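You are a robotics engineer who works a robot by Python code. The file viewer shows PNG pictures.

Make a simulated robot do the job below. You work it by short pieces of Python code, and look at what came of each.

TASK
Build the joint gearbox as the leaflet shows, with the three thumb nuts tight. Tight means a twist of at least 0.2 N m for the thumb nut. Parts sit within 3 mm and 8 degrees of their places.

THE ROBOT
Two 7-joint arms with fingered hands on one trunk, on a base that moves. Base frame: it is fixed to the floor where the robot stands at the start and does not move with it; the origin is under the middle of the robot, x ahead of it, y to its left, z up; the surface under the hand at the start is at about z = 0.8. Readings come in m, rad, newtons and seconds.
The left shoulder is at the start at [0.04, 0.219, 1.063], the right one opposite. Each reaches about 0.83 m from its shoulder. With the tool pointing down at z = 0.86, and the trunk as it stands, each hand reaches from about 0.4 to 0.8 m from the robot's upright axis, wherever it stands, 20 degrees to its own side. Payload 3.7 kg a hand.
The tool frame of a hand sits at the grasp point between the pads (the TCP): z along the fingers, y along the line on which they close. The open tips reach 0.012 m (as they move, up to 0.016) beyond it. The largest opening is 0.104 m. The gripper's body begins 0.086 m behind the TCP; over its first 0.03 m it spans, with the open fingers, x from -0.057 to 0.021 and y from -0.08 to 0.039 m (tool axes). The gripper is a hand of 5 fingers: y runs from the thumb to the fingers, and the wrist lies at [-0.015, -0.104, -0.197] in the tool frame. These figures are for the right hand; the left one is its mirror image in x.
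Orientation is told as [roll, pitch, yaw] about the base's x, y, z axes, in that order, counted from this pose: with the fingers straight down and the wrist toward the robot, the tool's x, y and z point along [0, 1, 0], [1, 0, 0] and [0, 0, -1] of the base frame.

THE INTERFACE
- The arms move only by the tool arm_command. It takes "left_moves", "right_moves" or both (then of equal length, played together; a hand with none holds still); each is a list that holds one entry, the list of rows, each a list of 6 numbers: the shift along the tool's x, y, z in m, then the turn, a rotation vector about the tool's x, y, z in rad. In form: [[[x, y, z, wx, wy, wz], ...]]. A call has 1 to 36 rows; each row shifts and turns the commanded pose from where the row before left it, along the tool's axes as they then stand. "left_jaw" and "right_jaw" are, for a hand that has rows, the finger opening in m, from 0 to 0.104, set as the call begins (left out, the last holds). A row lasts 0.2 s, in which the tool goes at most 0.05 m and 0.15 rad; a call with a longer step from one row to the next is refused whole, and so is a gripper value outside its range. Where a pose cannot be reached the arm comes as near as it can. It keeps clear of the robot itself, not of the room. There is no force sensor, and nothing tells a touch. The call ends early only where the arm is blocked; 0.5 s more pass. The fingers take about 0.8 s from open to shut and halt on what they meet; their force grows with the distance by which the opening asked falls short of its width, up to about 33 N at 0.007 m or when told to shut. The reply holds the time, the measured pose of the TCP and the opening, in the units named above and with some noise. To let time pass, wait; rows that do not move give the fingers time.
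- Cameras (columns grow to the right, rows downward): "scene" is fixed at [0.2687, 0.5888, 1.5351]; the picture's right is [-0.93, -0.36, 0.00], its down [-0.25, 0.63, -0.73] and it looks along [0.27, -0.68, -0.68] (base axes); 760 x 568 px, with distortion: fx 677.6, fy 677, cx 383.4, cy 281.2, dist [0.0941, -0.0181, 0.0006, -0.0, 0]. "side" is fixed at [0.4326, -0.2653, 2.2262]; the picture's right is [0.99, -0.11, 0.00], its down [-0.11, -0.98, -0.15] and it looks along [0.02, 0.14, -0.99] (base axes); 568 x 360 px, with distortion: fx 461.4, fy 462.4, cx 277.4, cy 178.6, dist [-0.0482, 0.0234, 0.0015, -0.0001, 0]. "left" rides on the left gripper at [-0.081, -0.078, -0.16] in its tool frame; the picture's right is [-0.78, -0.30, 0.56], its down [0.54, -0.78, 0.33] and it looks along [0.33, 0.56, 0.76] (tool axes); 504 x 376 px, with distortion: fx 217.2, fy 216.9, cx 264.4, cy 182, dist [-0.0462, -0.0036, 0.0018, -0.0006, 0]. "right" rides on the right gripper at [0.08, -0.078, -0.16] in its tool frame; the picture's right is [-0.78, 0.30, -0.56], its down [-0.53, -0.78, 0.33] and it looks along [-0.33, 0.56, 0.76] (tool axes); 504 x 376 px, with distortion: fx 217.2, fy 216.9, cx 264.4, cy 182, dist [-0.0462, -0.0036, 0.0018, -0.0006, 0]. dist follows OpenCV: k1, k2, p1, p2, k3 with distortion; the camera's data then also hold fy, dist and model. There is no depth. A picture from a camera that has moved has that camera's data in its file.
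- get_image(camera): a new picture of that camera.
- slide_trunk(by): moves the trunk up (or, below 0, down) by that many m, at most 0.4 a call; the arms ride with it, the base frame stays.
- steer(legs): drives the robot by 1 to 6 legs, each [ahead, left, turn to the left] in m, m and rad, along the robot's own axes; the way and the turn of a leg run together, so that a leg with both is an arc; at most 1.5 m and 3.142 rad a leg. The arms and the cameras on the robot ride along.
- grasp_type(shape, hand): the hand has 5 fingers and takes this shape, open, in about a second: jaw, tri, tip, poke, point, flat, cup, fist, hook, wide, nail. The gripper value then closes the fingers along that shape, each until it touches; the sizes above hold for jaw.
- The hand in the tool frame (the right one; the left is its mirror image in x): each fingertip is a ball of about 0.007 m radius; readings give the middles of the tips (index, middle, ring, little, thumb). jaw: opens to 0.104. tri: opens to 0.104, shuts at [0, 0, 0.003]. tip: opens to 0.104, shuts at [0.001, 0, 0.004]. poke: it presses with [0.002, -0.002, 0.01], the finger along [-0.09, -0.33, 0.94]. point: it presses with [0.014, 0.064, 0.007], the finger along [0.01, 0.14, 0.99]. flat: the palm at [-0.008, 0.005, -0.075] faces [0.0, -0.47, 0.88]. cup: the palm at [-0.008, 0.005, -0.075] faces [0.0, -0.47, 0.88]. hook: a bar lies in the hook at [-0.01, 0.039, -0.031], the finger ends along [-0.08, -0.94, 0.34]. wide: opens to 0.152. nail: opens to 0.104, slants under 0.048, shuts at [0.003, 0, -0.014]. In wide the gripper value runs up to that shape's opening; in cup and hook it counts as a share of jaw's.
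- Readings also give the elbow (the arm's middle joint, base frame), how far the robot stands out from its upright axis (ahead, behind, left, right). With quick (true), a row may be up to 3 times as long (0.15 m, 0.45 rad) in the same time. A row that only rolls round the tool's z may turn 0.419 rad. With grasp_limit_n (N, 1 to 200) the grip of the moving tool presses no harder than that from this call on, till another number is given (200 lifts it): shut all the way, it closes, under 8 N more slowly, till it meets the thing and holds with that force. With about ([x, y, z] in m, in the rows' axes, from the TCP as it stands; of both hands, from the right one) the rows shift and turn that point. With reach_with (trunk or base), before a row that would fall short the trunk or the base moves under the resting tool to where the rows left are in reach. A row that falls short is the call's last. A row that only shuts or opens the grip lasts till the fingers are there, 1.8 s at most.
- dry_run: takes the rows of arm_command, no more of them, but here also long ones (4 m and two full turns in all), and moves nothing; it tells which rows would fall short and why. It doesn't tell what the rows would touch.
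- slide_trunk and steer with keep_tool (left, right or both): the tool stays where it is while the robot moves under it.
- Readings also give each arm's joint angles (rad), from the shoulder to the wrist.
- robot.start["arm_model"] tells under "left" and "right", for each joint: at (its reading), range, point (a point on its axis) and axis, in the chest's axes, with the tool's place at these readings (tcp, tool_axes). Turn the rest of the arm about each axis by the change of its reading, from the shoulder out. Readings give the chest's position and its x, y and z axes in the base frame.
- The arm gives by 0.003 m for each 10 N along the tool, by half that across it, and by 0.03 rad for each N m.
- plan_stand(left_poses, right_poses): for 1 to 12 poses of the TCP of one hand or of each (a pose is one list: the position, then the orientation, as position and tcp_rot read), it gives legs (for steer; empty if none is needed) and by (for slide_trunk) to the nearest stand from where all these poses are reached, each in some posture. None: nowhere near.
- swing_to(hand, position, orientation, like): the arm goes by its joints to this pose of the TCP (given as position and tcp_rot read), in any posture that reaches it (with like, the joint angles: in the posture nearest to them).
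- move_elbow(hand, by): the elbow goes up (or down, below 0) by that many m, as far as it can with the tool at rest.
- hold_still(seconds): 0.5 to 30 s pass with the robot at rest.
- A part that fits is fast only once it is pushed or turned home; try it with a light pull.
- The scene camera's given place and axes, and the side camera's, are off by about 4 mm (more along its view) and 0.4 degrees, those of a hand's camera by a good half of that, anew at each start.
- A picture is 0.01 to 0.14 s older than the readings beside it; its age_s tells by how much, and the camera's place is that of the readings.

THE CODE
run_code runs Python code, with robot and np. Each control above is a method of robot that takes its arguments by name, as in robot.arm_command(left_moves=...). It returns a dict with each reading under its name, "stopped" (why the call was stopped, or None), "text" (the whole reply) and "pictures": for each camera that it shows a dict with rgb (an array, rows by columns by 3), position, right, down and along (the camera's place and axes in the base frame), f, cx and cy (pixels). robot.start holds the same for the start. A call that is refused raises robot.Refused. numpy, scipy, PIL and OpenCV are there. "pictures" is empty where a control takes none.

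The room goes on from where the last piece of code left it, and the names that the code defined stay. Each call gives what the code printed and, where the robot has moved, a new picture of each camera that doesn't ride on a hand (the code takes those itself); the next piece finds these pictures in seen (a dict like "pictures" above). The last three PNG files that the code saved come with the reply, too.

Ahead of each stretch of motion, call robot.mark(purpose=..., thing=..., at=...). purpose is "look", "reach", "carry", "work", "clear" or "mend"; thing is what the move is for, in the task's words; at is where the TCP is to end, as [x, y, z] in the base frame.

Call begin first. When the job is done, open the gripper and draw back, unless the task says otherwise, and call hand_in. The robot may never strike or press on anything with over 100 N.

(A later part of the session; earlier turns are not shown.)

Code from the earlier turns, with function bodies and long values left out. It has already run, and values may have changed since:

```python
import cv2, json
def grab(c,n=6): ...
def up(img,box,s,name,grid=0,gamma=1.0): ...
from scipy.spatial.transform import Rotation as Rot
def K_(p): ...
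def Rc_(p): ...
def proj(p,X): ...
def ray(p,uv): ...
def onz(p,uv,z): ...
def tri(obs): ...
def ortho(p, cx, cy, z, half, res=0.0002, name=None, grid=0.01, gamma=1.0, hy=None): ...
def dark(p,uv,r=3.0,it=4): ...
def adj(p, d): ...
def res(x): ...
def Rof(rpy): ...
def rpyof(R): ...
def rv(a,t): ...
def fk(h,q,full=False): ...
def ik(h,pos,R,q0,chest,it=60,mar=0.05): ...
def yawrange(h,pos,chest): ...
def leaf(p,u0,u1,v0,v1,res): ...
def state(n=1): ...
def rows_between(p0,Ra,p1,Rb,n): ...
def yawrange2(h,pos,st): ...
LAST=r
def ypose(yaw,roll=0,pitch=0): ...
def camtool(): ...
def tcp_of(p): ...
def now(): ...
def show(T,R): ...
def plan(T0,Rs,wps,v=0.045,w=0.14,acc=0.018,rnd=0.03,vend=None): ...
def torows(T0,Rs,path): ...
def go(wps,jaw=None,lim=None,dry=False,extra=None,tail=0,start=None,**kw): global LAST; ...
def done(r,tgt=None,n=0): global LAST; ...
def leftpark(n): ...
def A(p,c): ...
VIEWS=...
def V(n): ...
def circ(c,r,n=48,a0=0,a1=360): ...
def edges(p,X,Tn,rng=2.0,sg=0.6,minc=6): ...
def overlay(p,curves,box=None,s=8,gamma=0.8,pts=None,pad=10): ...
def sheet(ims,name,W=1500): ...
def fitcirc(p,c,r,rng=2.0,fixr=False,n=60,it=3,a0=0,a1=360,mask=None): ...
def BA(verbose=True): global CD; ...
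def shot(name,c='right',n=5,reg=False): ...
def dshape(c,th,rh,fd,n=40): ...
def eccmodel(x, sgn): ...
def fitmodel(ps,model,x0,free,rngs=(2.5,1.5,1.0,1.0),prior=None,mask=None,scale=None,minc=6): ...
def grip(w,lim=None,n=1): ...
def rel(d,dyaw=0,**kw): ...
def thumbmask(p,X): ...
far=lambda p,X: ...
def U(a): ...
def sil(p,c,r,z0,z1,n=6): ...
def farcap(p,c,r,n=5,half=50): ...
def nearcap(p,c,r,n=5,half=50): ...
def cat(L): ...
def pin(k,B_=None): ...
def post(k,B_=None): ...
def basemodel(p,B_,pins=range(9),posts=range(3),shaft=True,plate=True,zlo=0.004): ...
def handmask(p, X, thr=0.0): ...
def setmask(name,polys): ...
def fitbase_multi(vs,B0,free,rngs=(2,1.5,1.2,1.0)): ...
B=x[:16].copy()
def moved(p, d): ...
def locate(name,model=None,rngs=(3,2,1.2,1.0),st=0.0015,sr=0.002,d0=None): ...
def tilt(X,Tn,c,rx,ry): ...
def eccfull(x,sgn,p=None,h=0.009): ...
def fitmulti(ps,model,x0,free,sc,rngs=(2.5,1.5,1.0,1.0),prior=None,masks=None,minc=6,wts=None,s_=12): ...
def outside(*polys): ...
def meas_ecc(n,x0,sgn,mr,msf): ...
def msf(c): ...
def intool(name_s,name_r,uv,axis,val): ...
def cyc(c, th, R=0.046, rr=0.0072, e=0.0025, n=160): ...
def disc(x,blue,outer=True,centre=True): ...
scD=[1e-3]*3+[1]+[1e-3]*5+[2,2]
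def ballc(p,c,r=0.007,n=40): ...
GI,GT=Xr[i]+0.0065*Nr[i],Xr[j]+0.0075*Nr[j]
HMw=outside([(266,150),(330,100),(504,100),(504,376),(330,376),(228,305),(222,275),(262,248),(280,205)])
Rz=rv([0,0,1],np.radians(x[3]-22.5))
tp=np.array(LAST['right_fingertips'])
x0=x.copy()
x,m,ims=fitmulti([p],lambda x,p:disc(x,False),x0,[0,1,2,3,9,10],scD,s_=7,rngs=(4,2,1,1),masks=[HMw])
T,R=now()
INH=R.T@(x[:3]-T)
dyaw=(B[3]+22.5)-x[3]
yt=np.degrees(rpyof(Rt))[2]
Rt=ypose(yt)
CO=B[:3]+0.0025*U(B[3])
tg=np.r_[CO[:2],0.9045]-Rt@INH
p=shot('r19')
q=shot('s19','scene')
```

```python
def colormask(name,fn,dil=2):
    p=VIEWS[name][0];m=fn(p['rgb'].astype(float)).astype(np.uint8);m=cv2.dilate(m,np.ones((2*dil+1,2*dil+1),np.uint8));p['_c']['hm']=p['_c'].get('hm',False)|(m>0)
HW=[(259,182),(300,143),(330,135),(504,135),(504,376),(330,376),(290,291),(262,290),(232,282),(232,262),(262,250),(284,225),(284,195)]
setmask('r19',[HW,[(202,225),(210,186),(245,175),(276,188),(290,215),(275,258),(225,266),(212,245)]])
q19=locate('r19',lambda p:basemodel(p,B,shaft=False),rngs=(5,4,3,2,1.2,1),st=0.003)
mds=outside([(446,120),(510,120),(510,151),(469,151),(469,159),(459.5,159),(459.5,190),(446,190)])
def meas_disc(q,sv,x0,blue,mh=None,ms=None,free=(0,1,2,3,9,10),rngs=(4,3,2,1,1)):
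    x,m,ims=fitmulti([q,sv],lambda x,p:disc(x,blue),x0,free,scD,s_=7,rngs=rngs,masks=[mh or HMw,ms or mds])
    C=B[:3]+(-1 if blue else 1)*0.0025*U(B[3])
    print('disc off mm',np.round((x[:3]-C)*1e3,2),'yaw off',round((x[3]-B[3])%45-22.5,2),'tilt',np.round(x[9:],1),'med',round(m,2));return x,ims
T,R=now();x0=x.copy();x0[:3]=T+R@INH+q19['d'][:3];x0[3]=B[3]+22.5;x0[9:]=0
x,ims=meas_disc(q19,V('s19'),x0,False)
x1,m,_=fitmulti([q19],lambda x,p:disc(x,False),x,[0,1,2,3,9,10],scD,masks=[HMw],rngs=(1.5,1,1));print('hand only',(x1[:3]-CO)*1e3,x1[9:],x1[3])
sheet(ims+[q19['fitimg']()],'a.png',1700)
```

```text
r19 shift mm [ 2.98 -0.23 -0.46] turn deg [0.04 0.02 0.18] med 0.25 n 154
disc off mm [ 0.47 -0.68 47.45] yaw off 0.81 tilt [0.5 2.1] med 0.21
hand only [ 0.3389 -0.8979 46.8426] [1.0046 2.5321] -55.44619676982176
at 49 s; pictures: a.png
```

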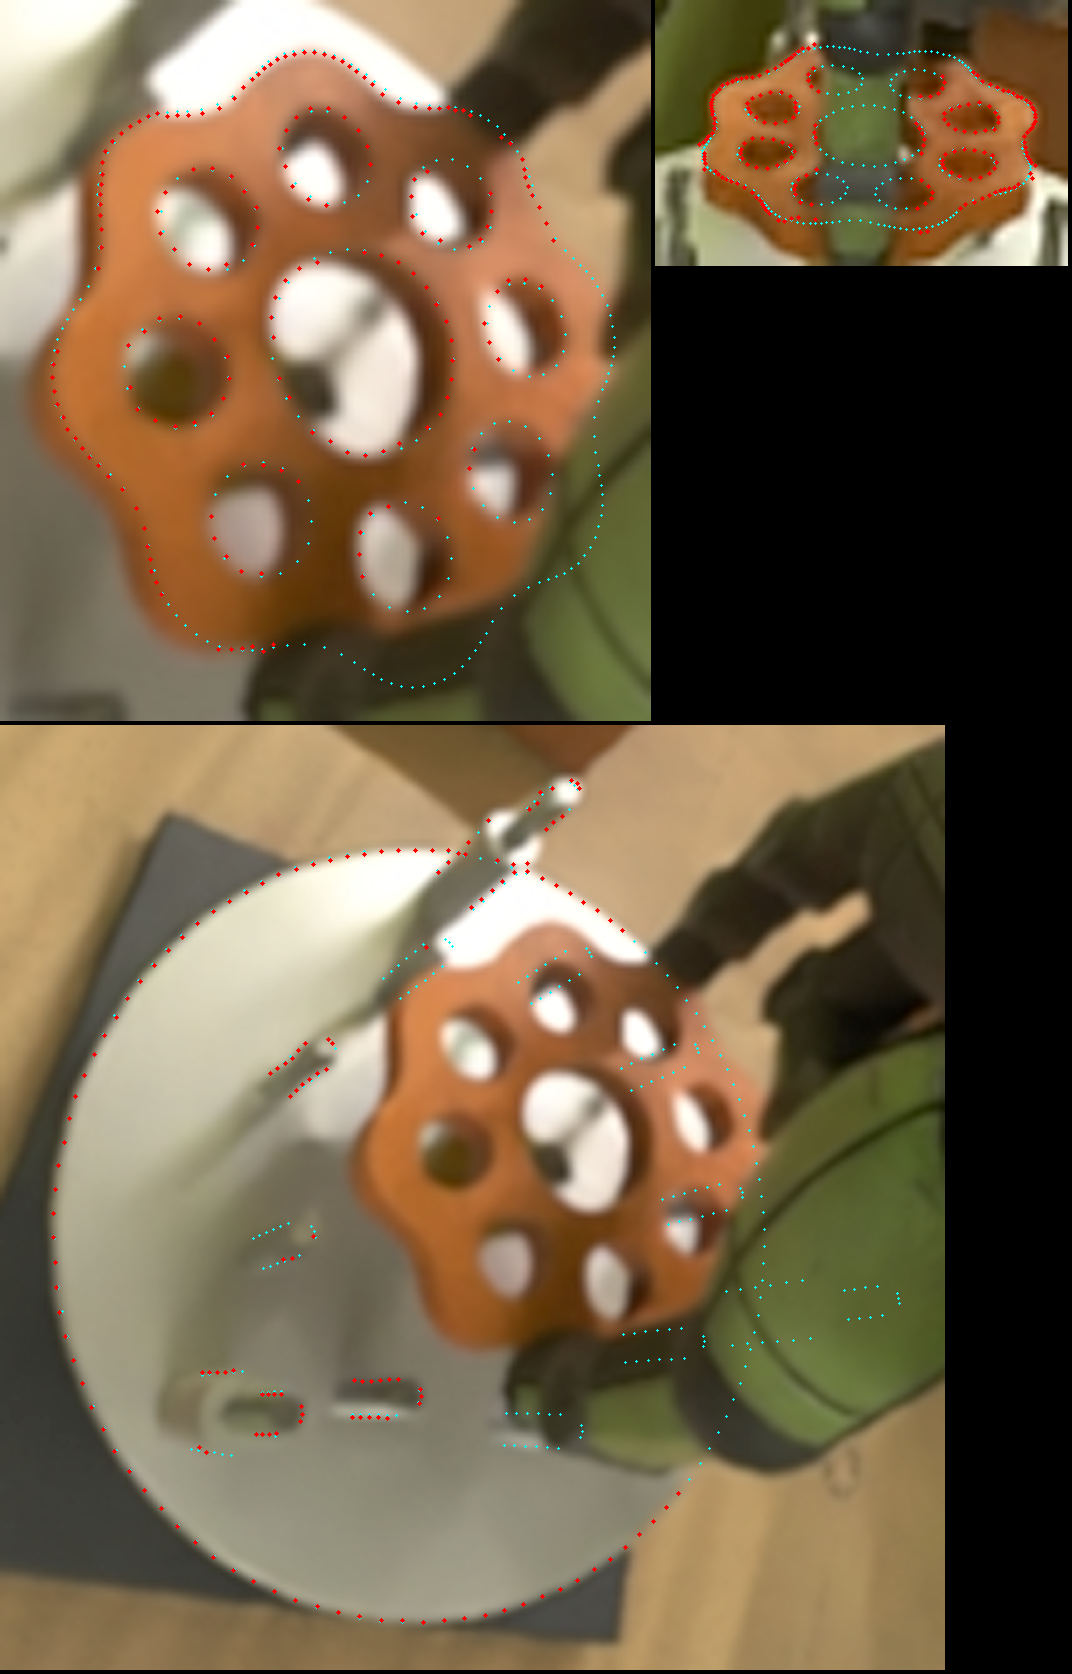

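```python
CMDLOG=[]
def shift(d,rot=(0,0,0),about=None,**kw):
    """move the point 'about' (rides with the tool; reported frame) by d and turn by rot (deg, base axes) about it"""
    T,R=now();Rm=Rot.from_rotvec(np.radians(rot)).as_matrix();c=T if about is None else np.array(about)
    CMDLOG.append((np.array(d),rot))
    return go([(c+np.array(d)+Rm@(T-c),Rm@R)],**kw)
shift([-0.0003,0.0007,-0.027],(-0.5,-2.0,-0.7),x[:3]-q19['d'][:3],v=0.007,acc=0.004,tail=1)
shot('r20');shot('s20','scene')
DM=[(202,225),(210,186),(245,175),(276,188),(290,215),(275,258),(225,266),(212,245)]
setmask('r20',[HW,DM]);q=locate('r20',lambda p:basemodel(p,B,shaft=False),rngs=(4,3,2,1.2,1),st=0.003,d0=q19['d'])
mds=outside([(445,120),(510,120),(510,166),(468,166),(468,173),(458.5,173),(458.5,204),(445,204)])
x0=x.copy();x0[:3]=CO+[0,0,0.0204];x0[3]=B[3]+22.5;x0[9:]=0
x,ims=meas_disc(q,V('s20'),x0,False,ms=mds)
sheet(ims+[overlay(V('s20'),[],(410,150,500,215),8),q['fitimg'](4)],'a.png',1700)
```

```text
t 50.0 6 rows [ 0.4905 -0.3426  0.8789] rpy [  1.8   -0.2  -90.24] err mm [ 3.5 -0.5 -0.2] w 0.0673 stopped None j [2.19, 1.292, -2.248, 1.955, -1.939, 1.874, -0.831]
r20 shift mm [ 1.12 -0.49 -0.5 ] turn deg [ 0.93 -0.58  0.21] med 0.2 n 143
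disc off mm [ 2.77 -1.29 19.67] yaw off -0.23 tilt [ 0.5 -1.3] med 0.23
at 50 s; pictures: scene, side, a.png
```

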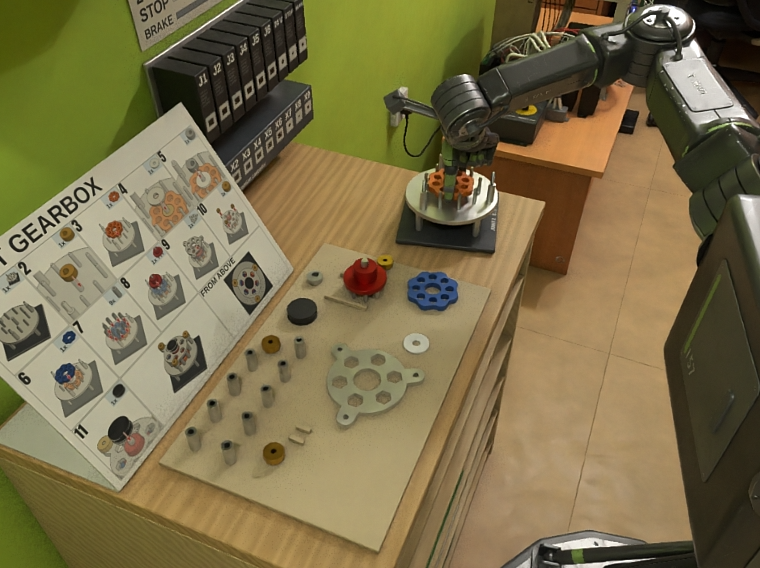

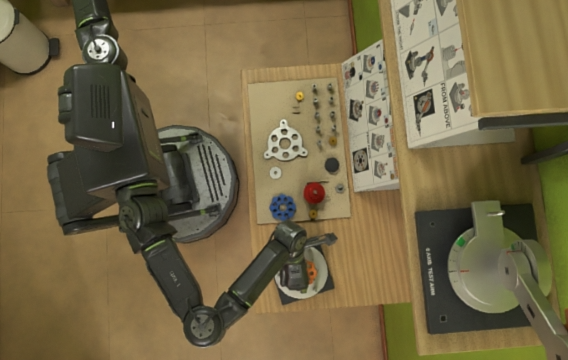

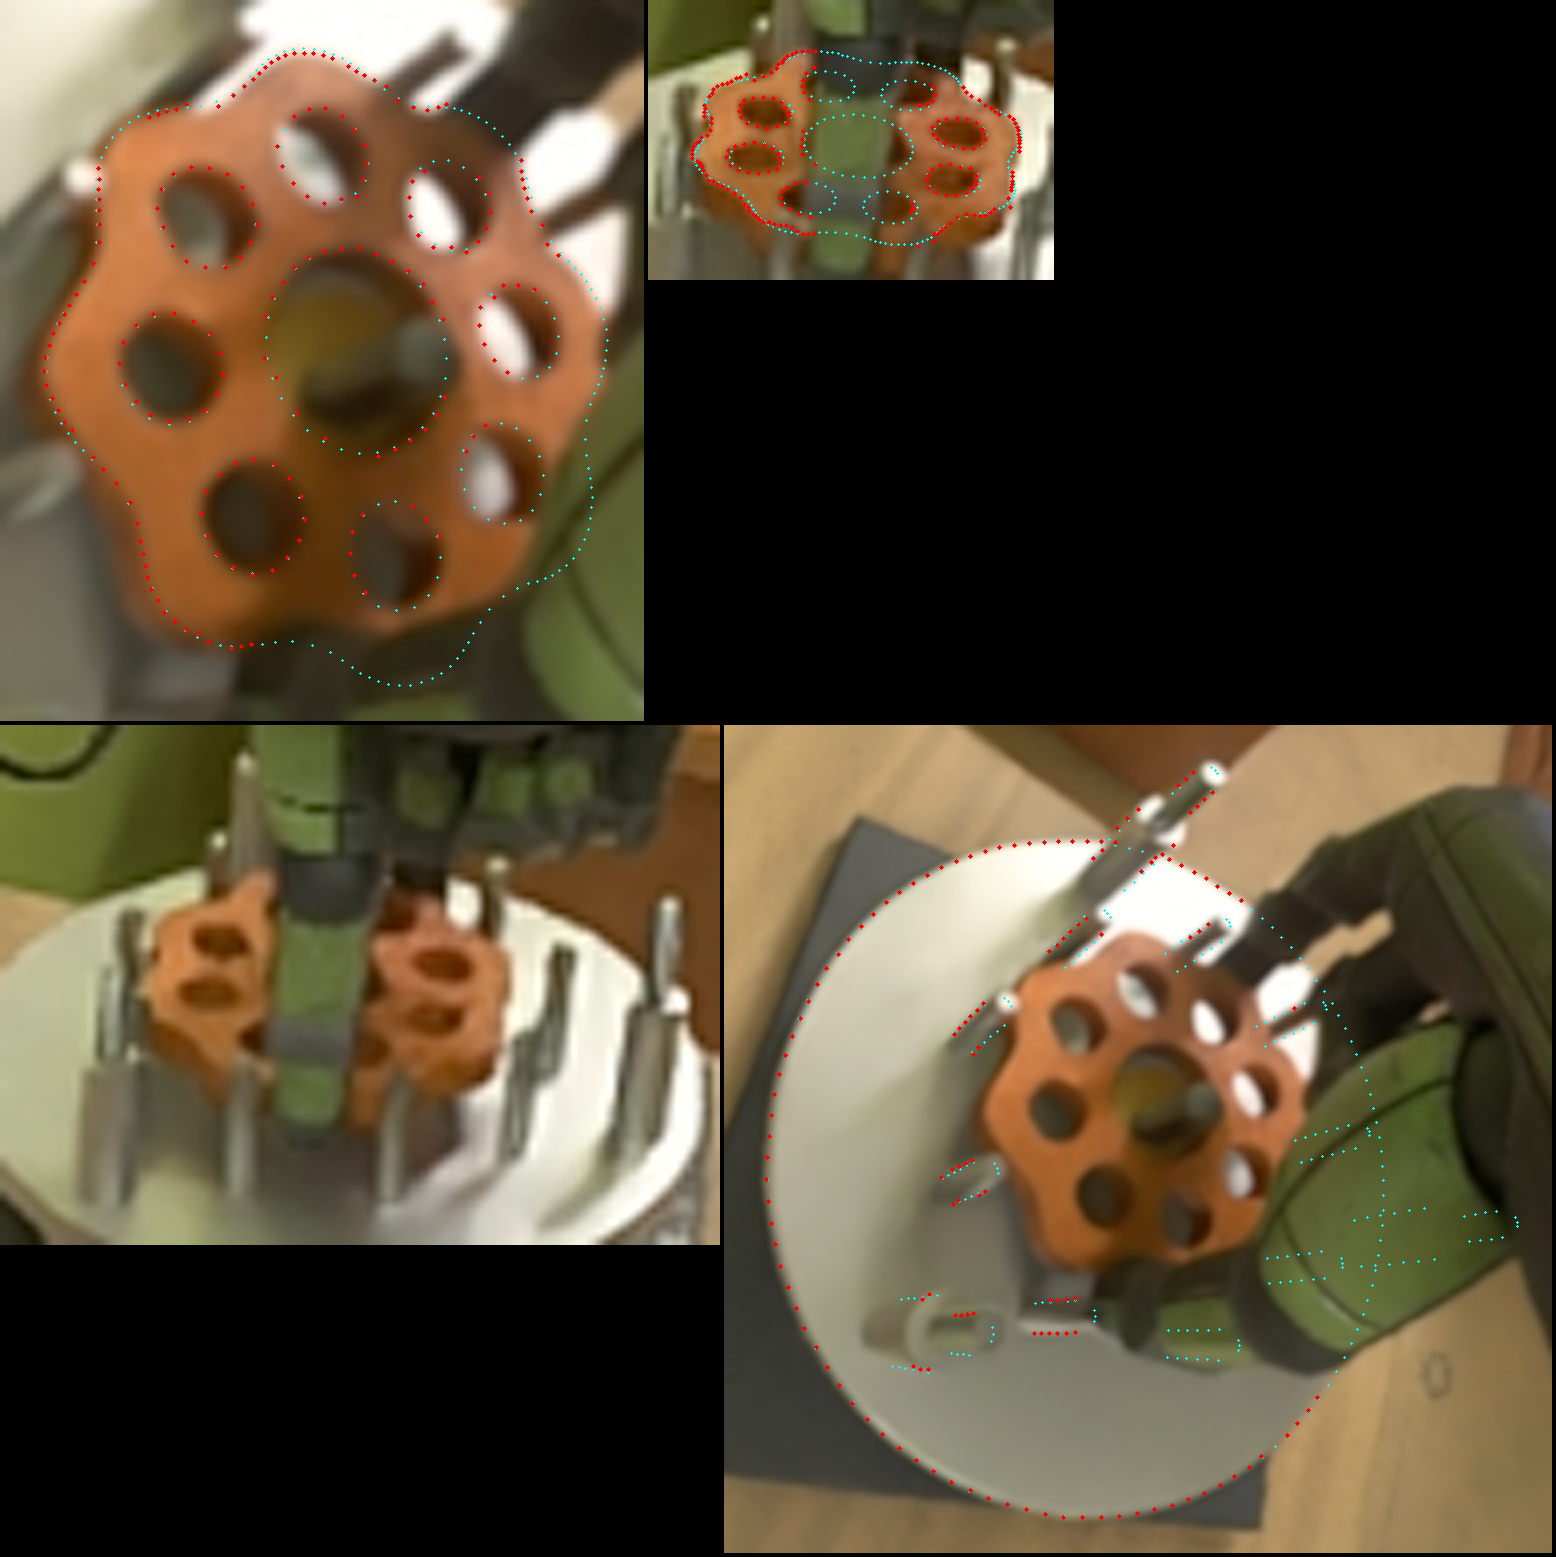

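```python
shift([-0.0025,0.0012,0],(-0.3,0.5,0),x[:3]-q['d'][:3],tail=1)
def look_disc(n,x0,blue,d0,ms):
    shot('r'+n);shot('s'+n,'scene');setmask('r'+n,[HW,DM]);q=locate('r'+n,lambda p:basemodel(p,B,shaft=False),rngs=(4,3,2,1.2,1),st=0.003,d0=d0)
    x,ims=meas_disc(q,V('s'+n),x0,blue,ms=ms)
    x1,m,_=fitmulti([V('s'+n)],lambda x,p:disc(x,blue),x,[0,1,3],scD,masks=[ms],rngs=(1.5,1,1));print('  scene only',np.round((x1[:3]-x[:3])*1e3,2))
    x1,m,_=fitmulti([q],lambda x,p:disc(x,blue),x,[0,1,2,3,9,10],scD,masks=[HMw],rngs=(1.5,1,1));print('  hand only',np.round((x1[:3]-x[:3])*1e3,2),np.round(x1[9:],1))
    sheet(ims+[overlay(V('s'+n),[],(410,150,500,215),8),q['fitimg'](4)],'a.png',1700);return x,q
x,q=look_disc('21',x0,False,np.r_[0.002,0,0,0,0,0],mds)
```

```text
t 50.5 2 rows [ 0.489  -0.3421  0.8771] rpy [  1.6   -0.81 -90.3 ] err mm [ 1.  -0.8 -1.9] w 0.0672 stopped None j [2.189, 1.288, -2.25, 1.963, -1.941, 1.887, -0.82]
r21 shift mm [0.42 0.04 1.31] turn deg [ 0.83 -0.02  0.74] med 0.19 n 145
disc off mm [ 0.71 -0.43 19.74] yaw off -0.39 tilt [ 0.1 -0.9] med 0.19
  scene only [0.32 0.23 0.  ]
  hand only [-0.28 -0.27 -0.61] [ 0.7 -0.4]
at 51 s; pictures: scene, side, a.png
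```

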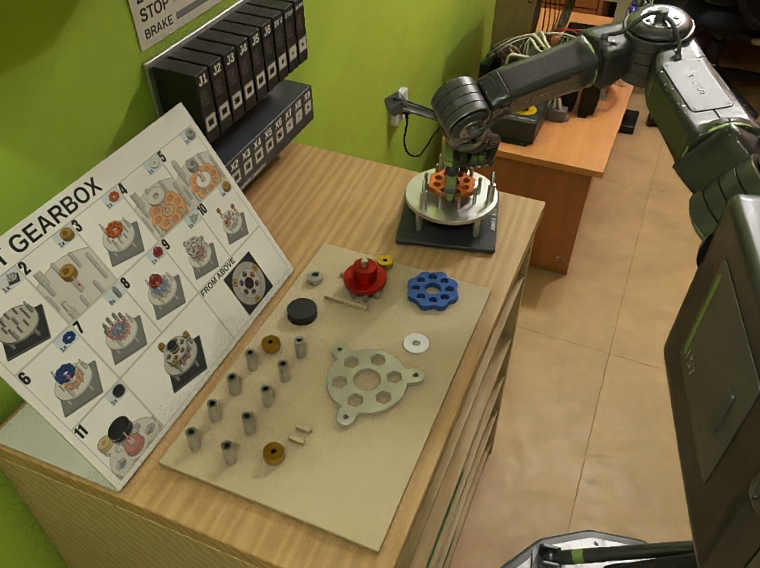

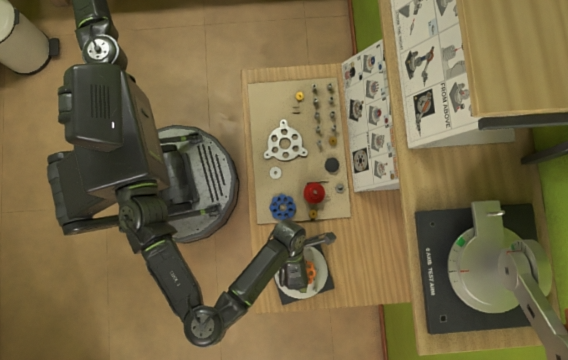

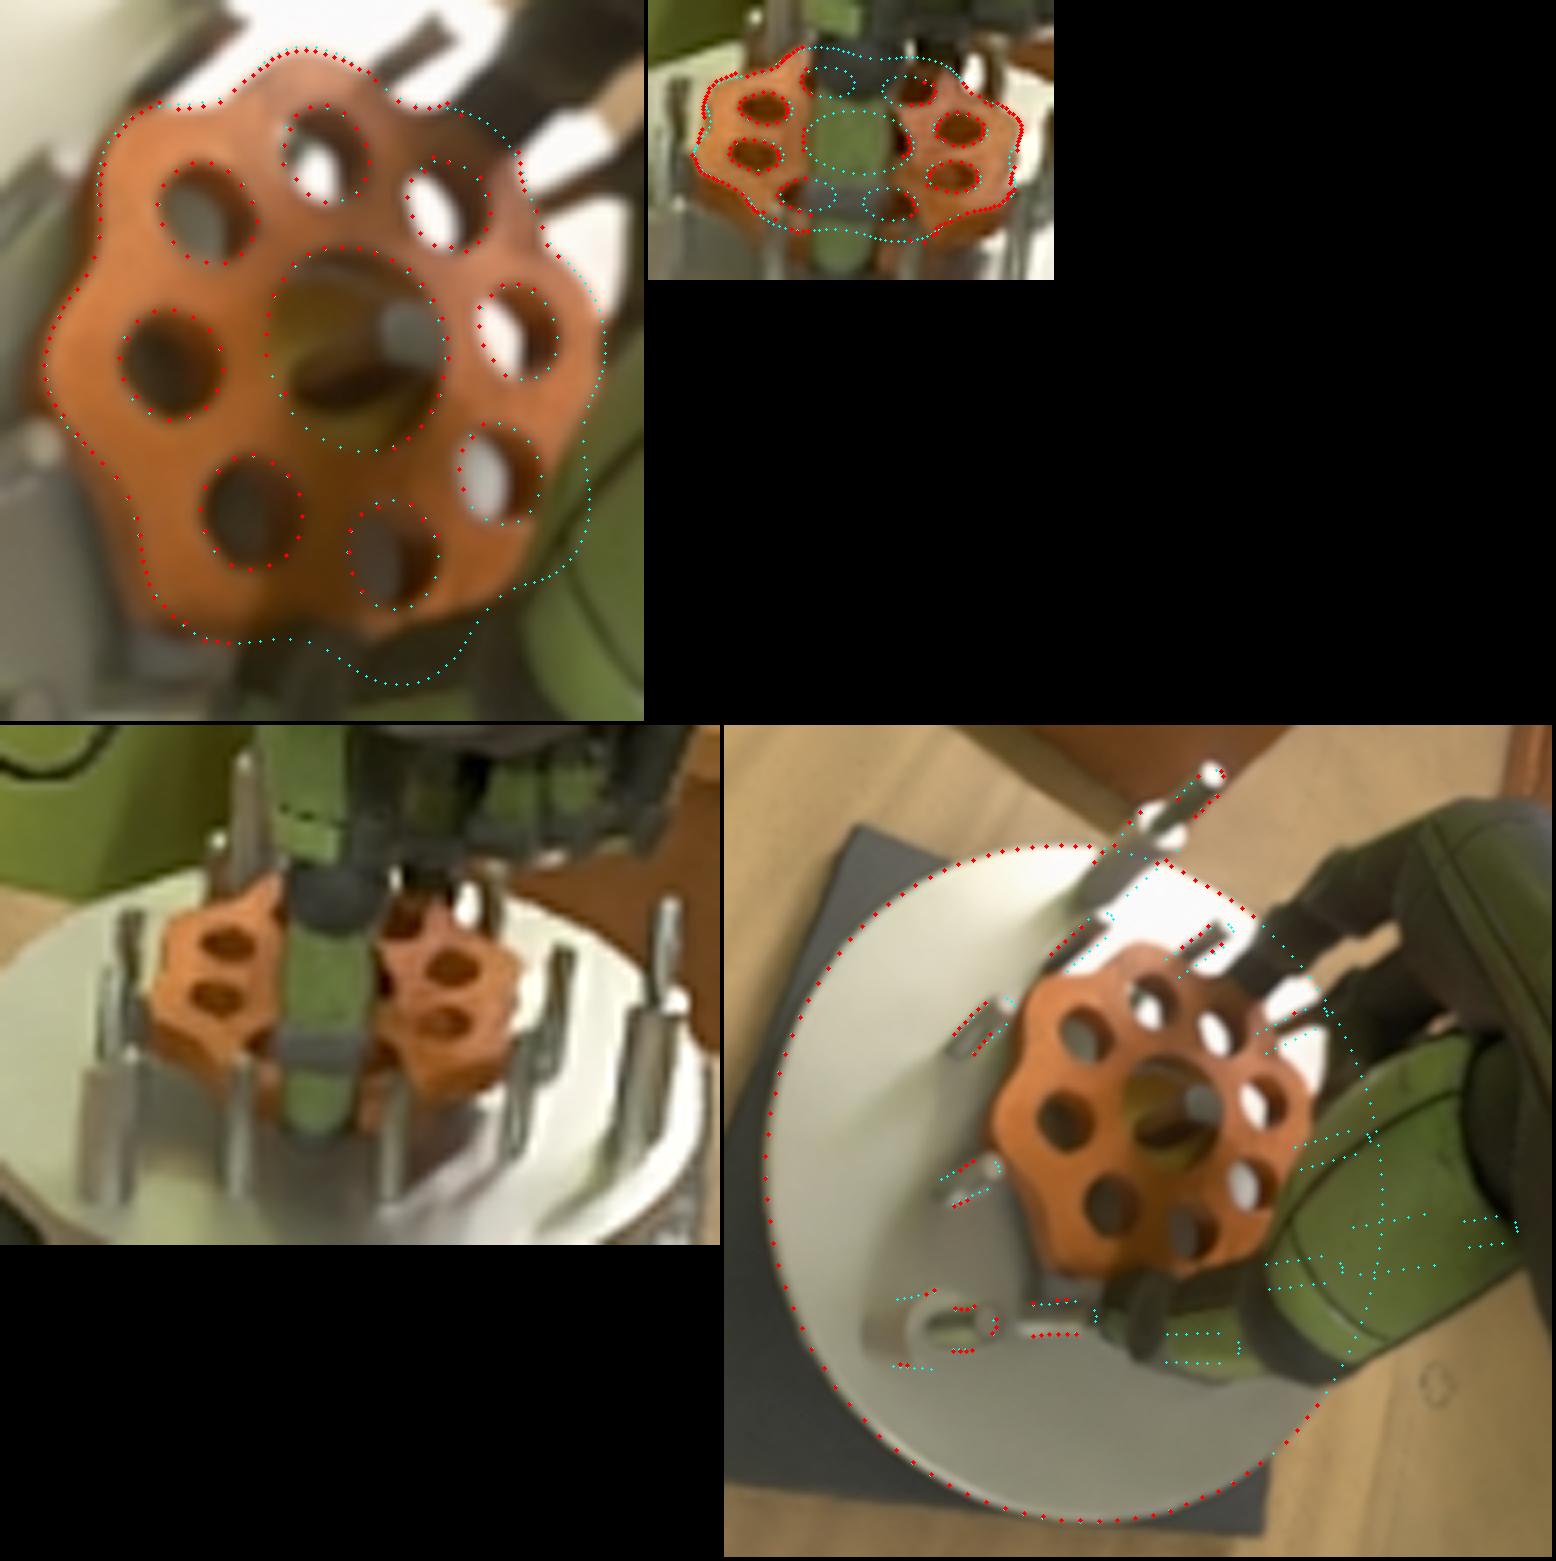

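```python
shift([-0.0007,0.0004,-0.006],(0,0,0.3),x[:3]-q['d'][:3],v=0.002,acc=0.002,tail=1)
x0[2]=CO[2]+0.0137
mds=outside([(445,120),(510,120),(510,169),(468,169),(468,176),(458.5,176),(458.5,208),(445,208)])
x,q=look_disc('22',x0,False,np.r_[0.001,0,0,0,0,0],mds)
```

```text
t 51.6 5 rows [ 0.4863 -0.34    0.8718] rpy [  1.46  -0.9  -90.27] err mm [-2.1  1.8  0.7] w 0.0673 stopped None j [2.173, 1.288, -2.253, 1.969, -1.948, 1.874, -0.806]
r22 shift mm [ 1.47 -1.11 -0.73] turn deg [ 0.57 -0.58  0.08] med 0.21 n 157
disc off mm [-0.66  0.54 12.96] yaw off -0.97 tilt [-0.4 -1. ] med 0.23
  scene only [0.34 0.26 0.  ]
  hand only [-0.36 -0.23 -0.63] [ 0.2 -0.6]
at 52 s; pictures: scene, side, a.png
```

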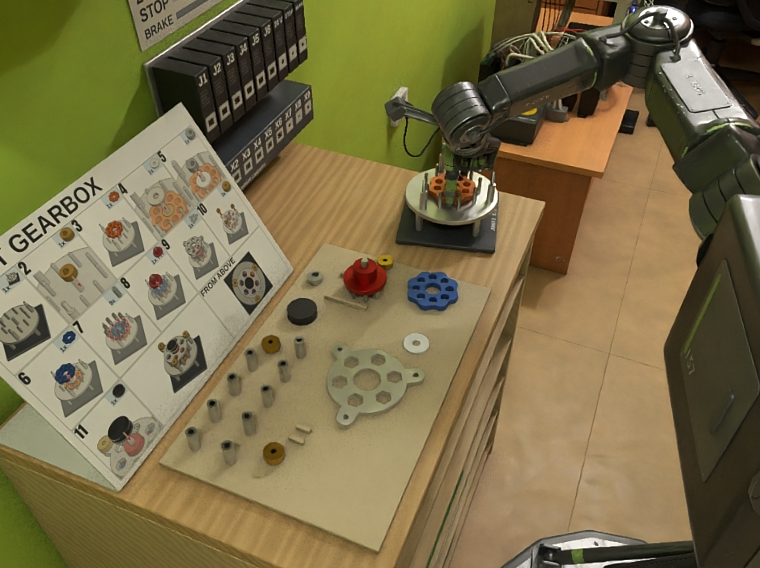

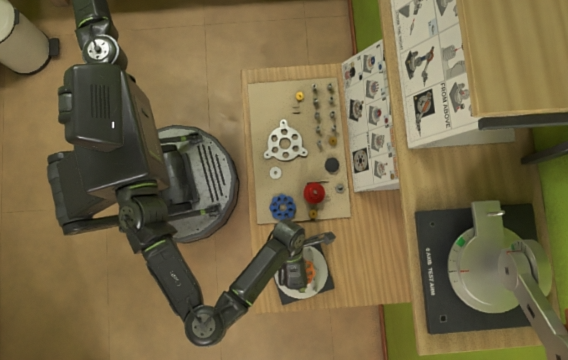

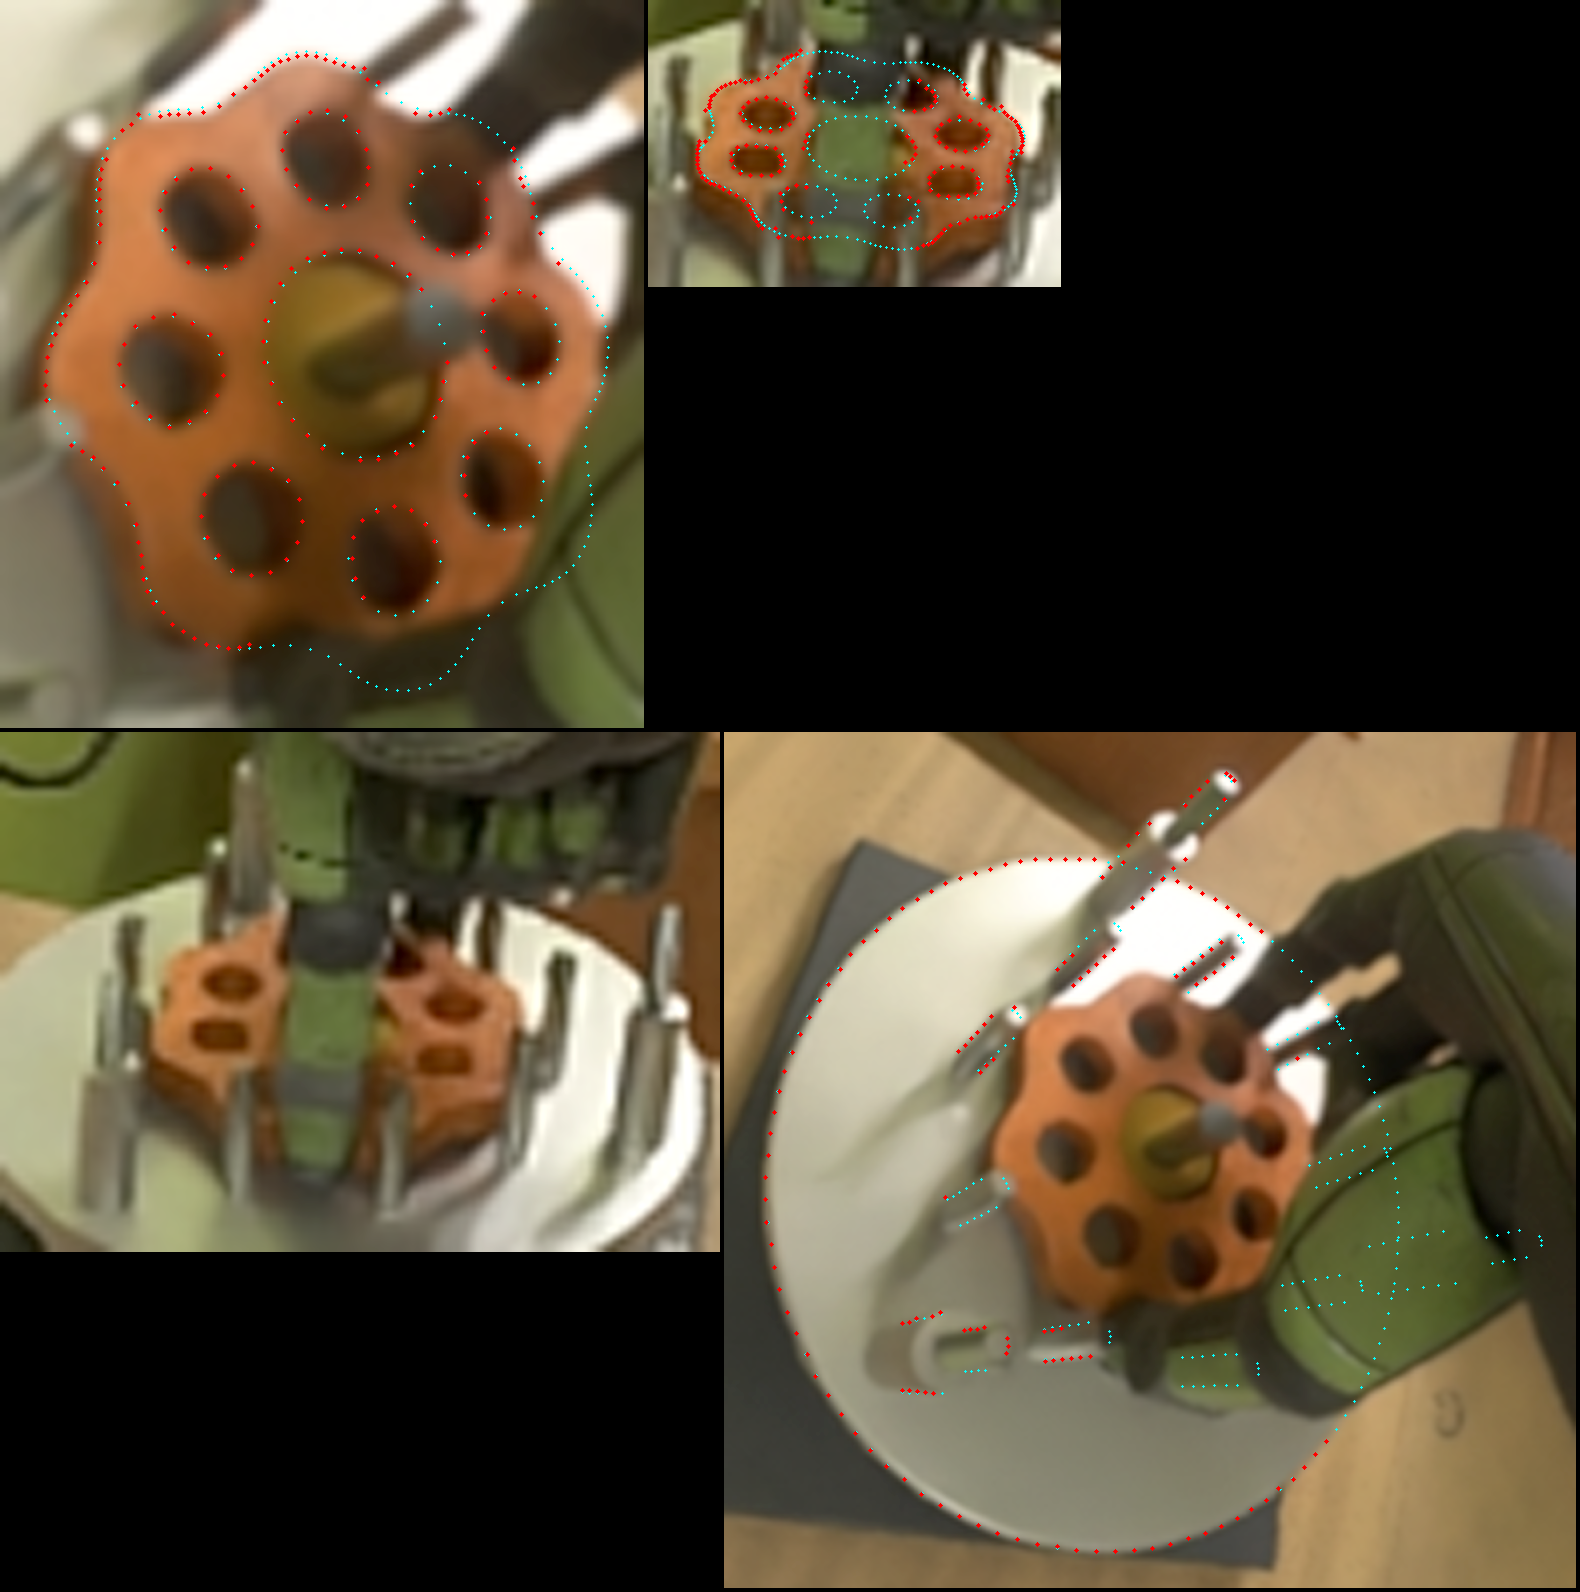

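```python
shift([0.0004,-0.0003,-0.005],(0,0.4,0.7),x[:3]-q['d'][:3],v=0.002,acc=0.002)
robot.mark(purpose='clear',thing='orange disc',at=[0.487,-0.341,0.94])
grip(0.081)
x0[2]=CO[2]+0.008
mds=outside([(445,120),(510,120),(510,171),(468,171),(468,178),(458.5,178),(458.5,212),(445,212)])
x,q=look_disc('23',x0,False,np.r_[0.001,0,0,0,0,0],mds)
```

```text
t 52.7 3 rows [ 0.4873 -0.3396  0.8688] rpy [  1.24  -0.67 -89.28] err mm [0.5 0.8 1.9] w 0.0673 stopped None j [2.166, 1.29, -2.255, 1.969, -1.955, 1.864, -0.824]
t 54.0 0 rows [ 0.4873 -0.3418  0.8678] rpy [  1.35  -0.57 -89.45] err mm None w 0.0827 stopped None j [2.166, 1.293, -2.255, 1.97, -1.955, 1.861, -0.819]
r23 shift mm [ 0.71  0.75 -0.27] turn deg [ 0.61 -0.62  0.04] med 0.19 n 149
disc off mm [-0.5   0.36  9.76] yaw off -0.97 tilt [ 0.6 -0.3] med 0.25
  scene only [0.35 0.19 0.  ]
  hand only [-0.27 -0.28 -0.83] [ 1.  -0.7]
at 54 s; pictures: scene, side, a.png
```

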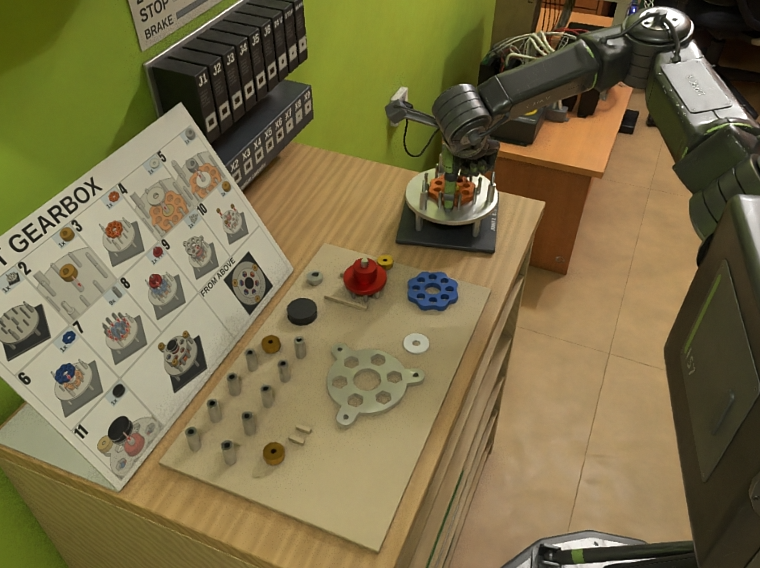

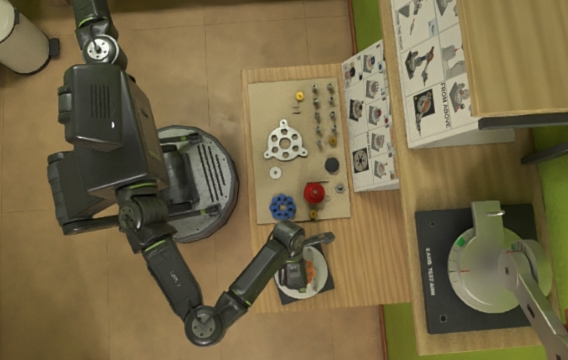

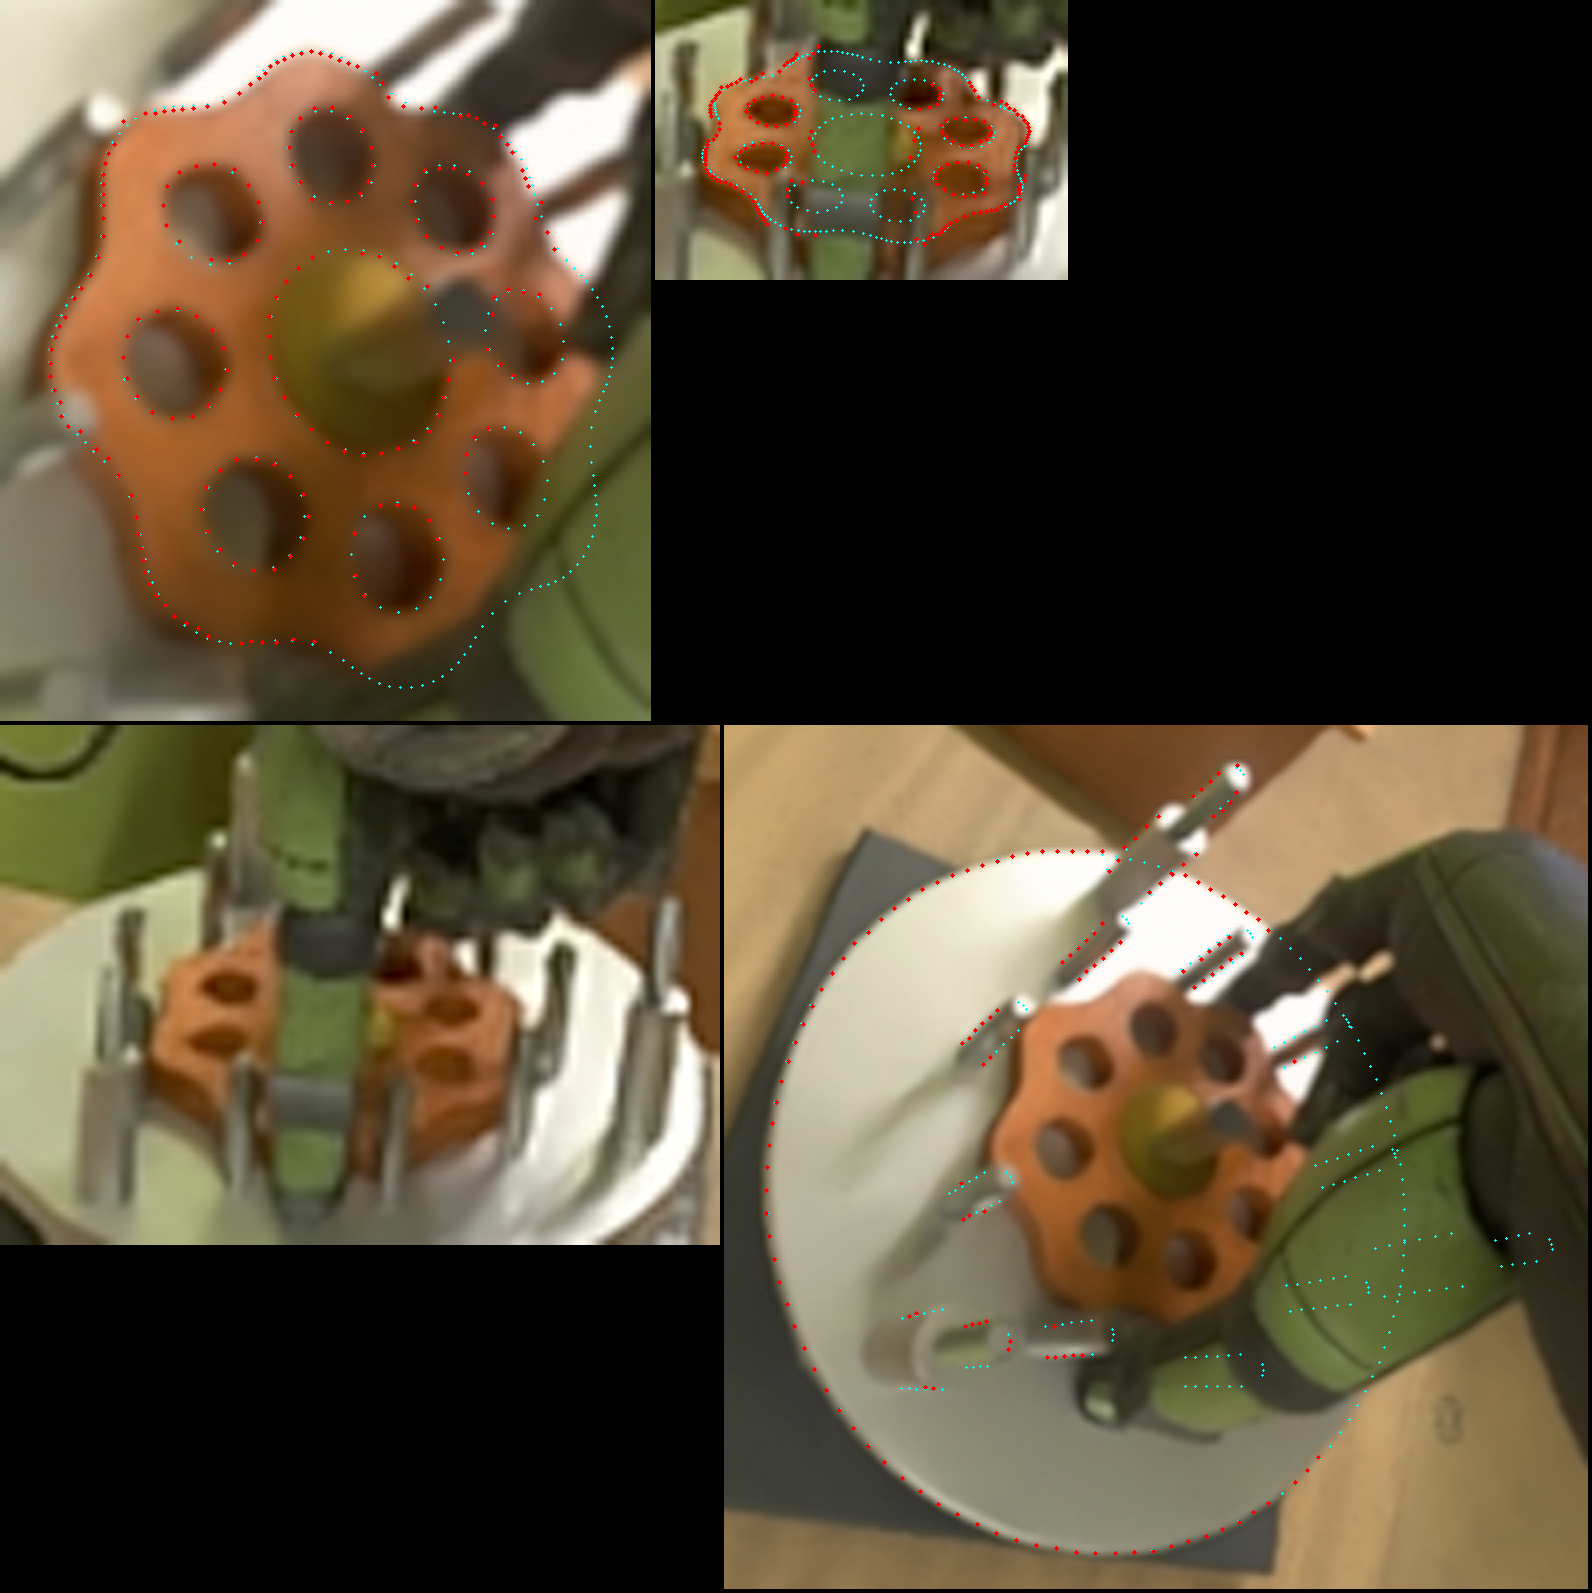

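```python
T,R=now()
robot.mark(purpose='reach',thing='white washer',at=[0.4545,-0.033,0.85])
go([(T+[0,0,0.085],R),((0.47,-0.2,0.955),-50),((0.4545,-0.04,0.90),-10),((0.4545,-0.033,0.852),-8)],acc=0.012)
r=done(robot.grasp_type(shape='nail',hand='right'));print(r['right_fingertips'])
p=shot('r24');q=shot('s24','scene');shot('d24','side')
w,m,ims=fitmulti([p],lambda x,p:cat([circ(x[:3],x[3],60),circ(x[:3],x[4],24)]),[0.4542,-0.0334,0.8106,0.0182,0.0055],[0,1,3,4],[1e-3]*5,rngs=(4,2,1,1),s_=8);print(w*1e3,m)
sheet(ims+[overlay(p,[],(140,120,340,330),4),overlay(q,[],(400,150,505,230),8)],'a.png',1400)
```

```text
t 58.3 16 rows [ 0.4545 -0.0336  0.8513] rpy [-0.12  0.43 -7.91] err mm [ 0.  -0.6 -0.7] w 0.0802 stopped None j [2.004, 0.754, -2.098, 2.37, -2.124, 1.421, -1.145]
t 59.2 0 rows [ 0.4546 -0.0336  0.8513] rpy [-0.14  0.43 -7.9 ] err mm None w 0.0922 stopped None j [2.004, 0.752, -2.098, 2.37, -2.122, 1.421, -1.147]
[[0.0003, 0.059, 0.0018], [-0.0076, -0.003, -0.0458], [-0.0255, -0.0067, -0.0544], [-0.0358, -0.0078, -0.0623], [0.0007, -0.0601, 0.0025]]
[454.6805 -35.0515 810.6     18.5217   5.4241] 0.14498601948552786
at 61 s; pictures: scene, side, a.png
```

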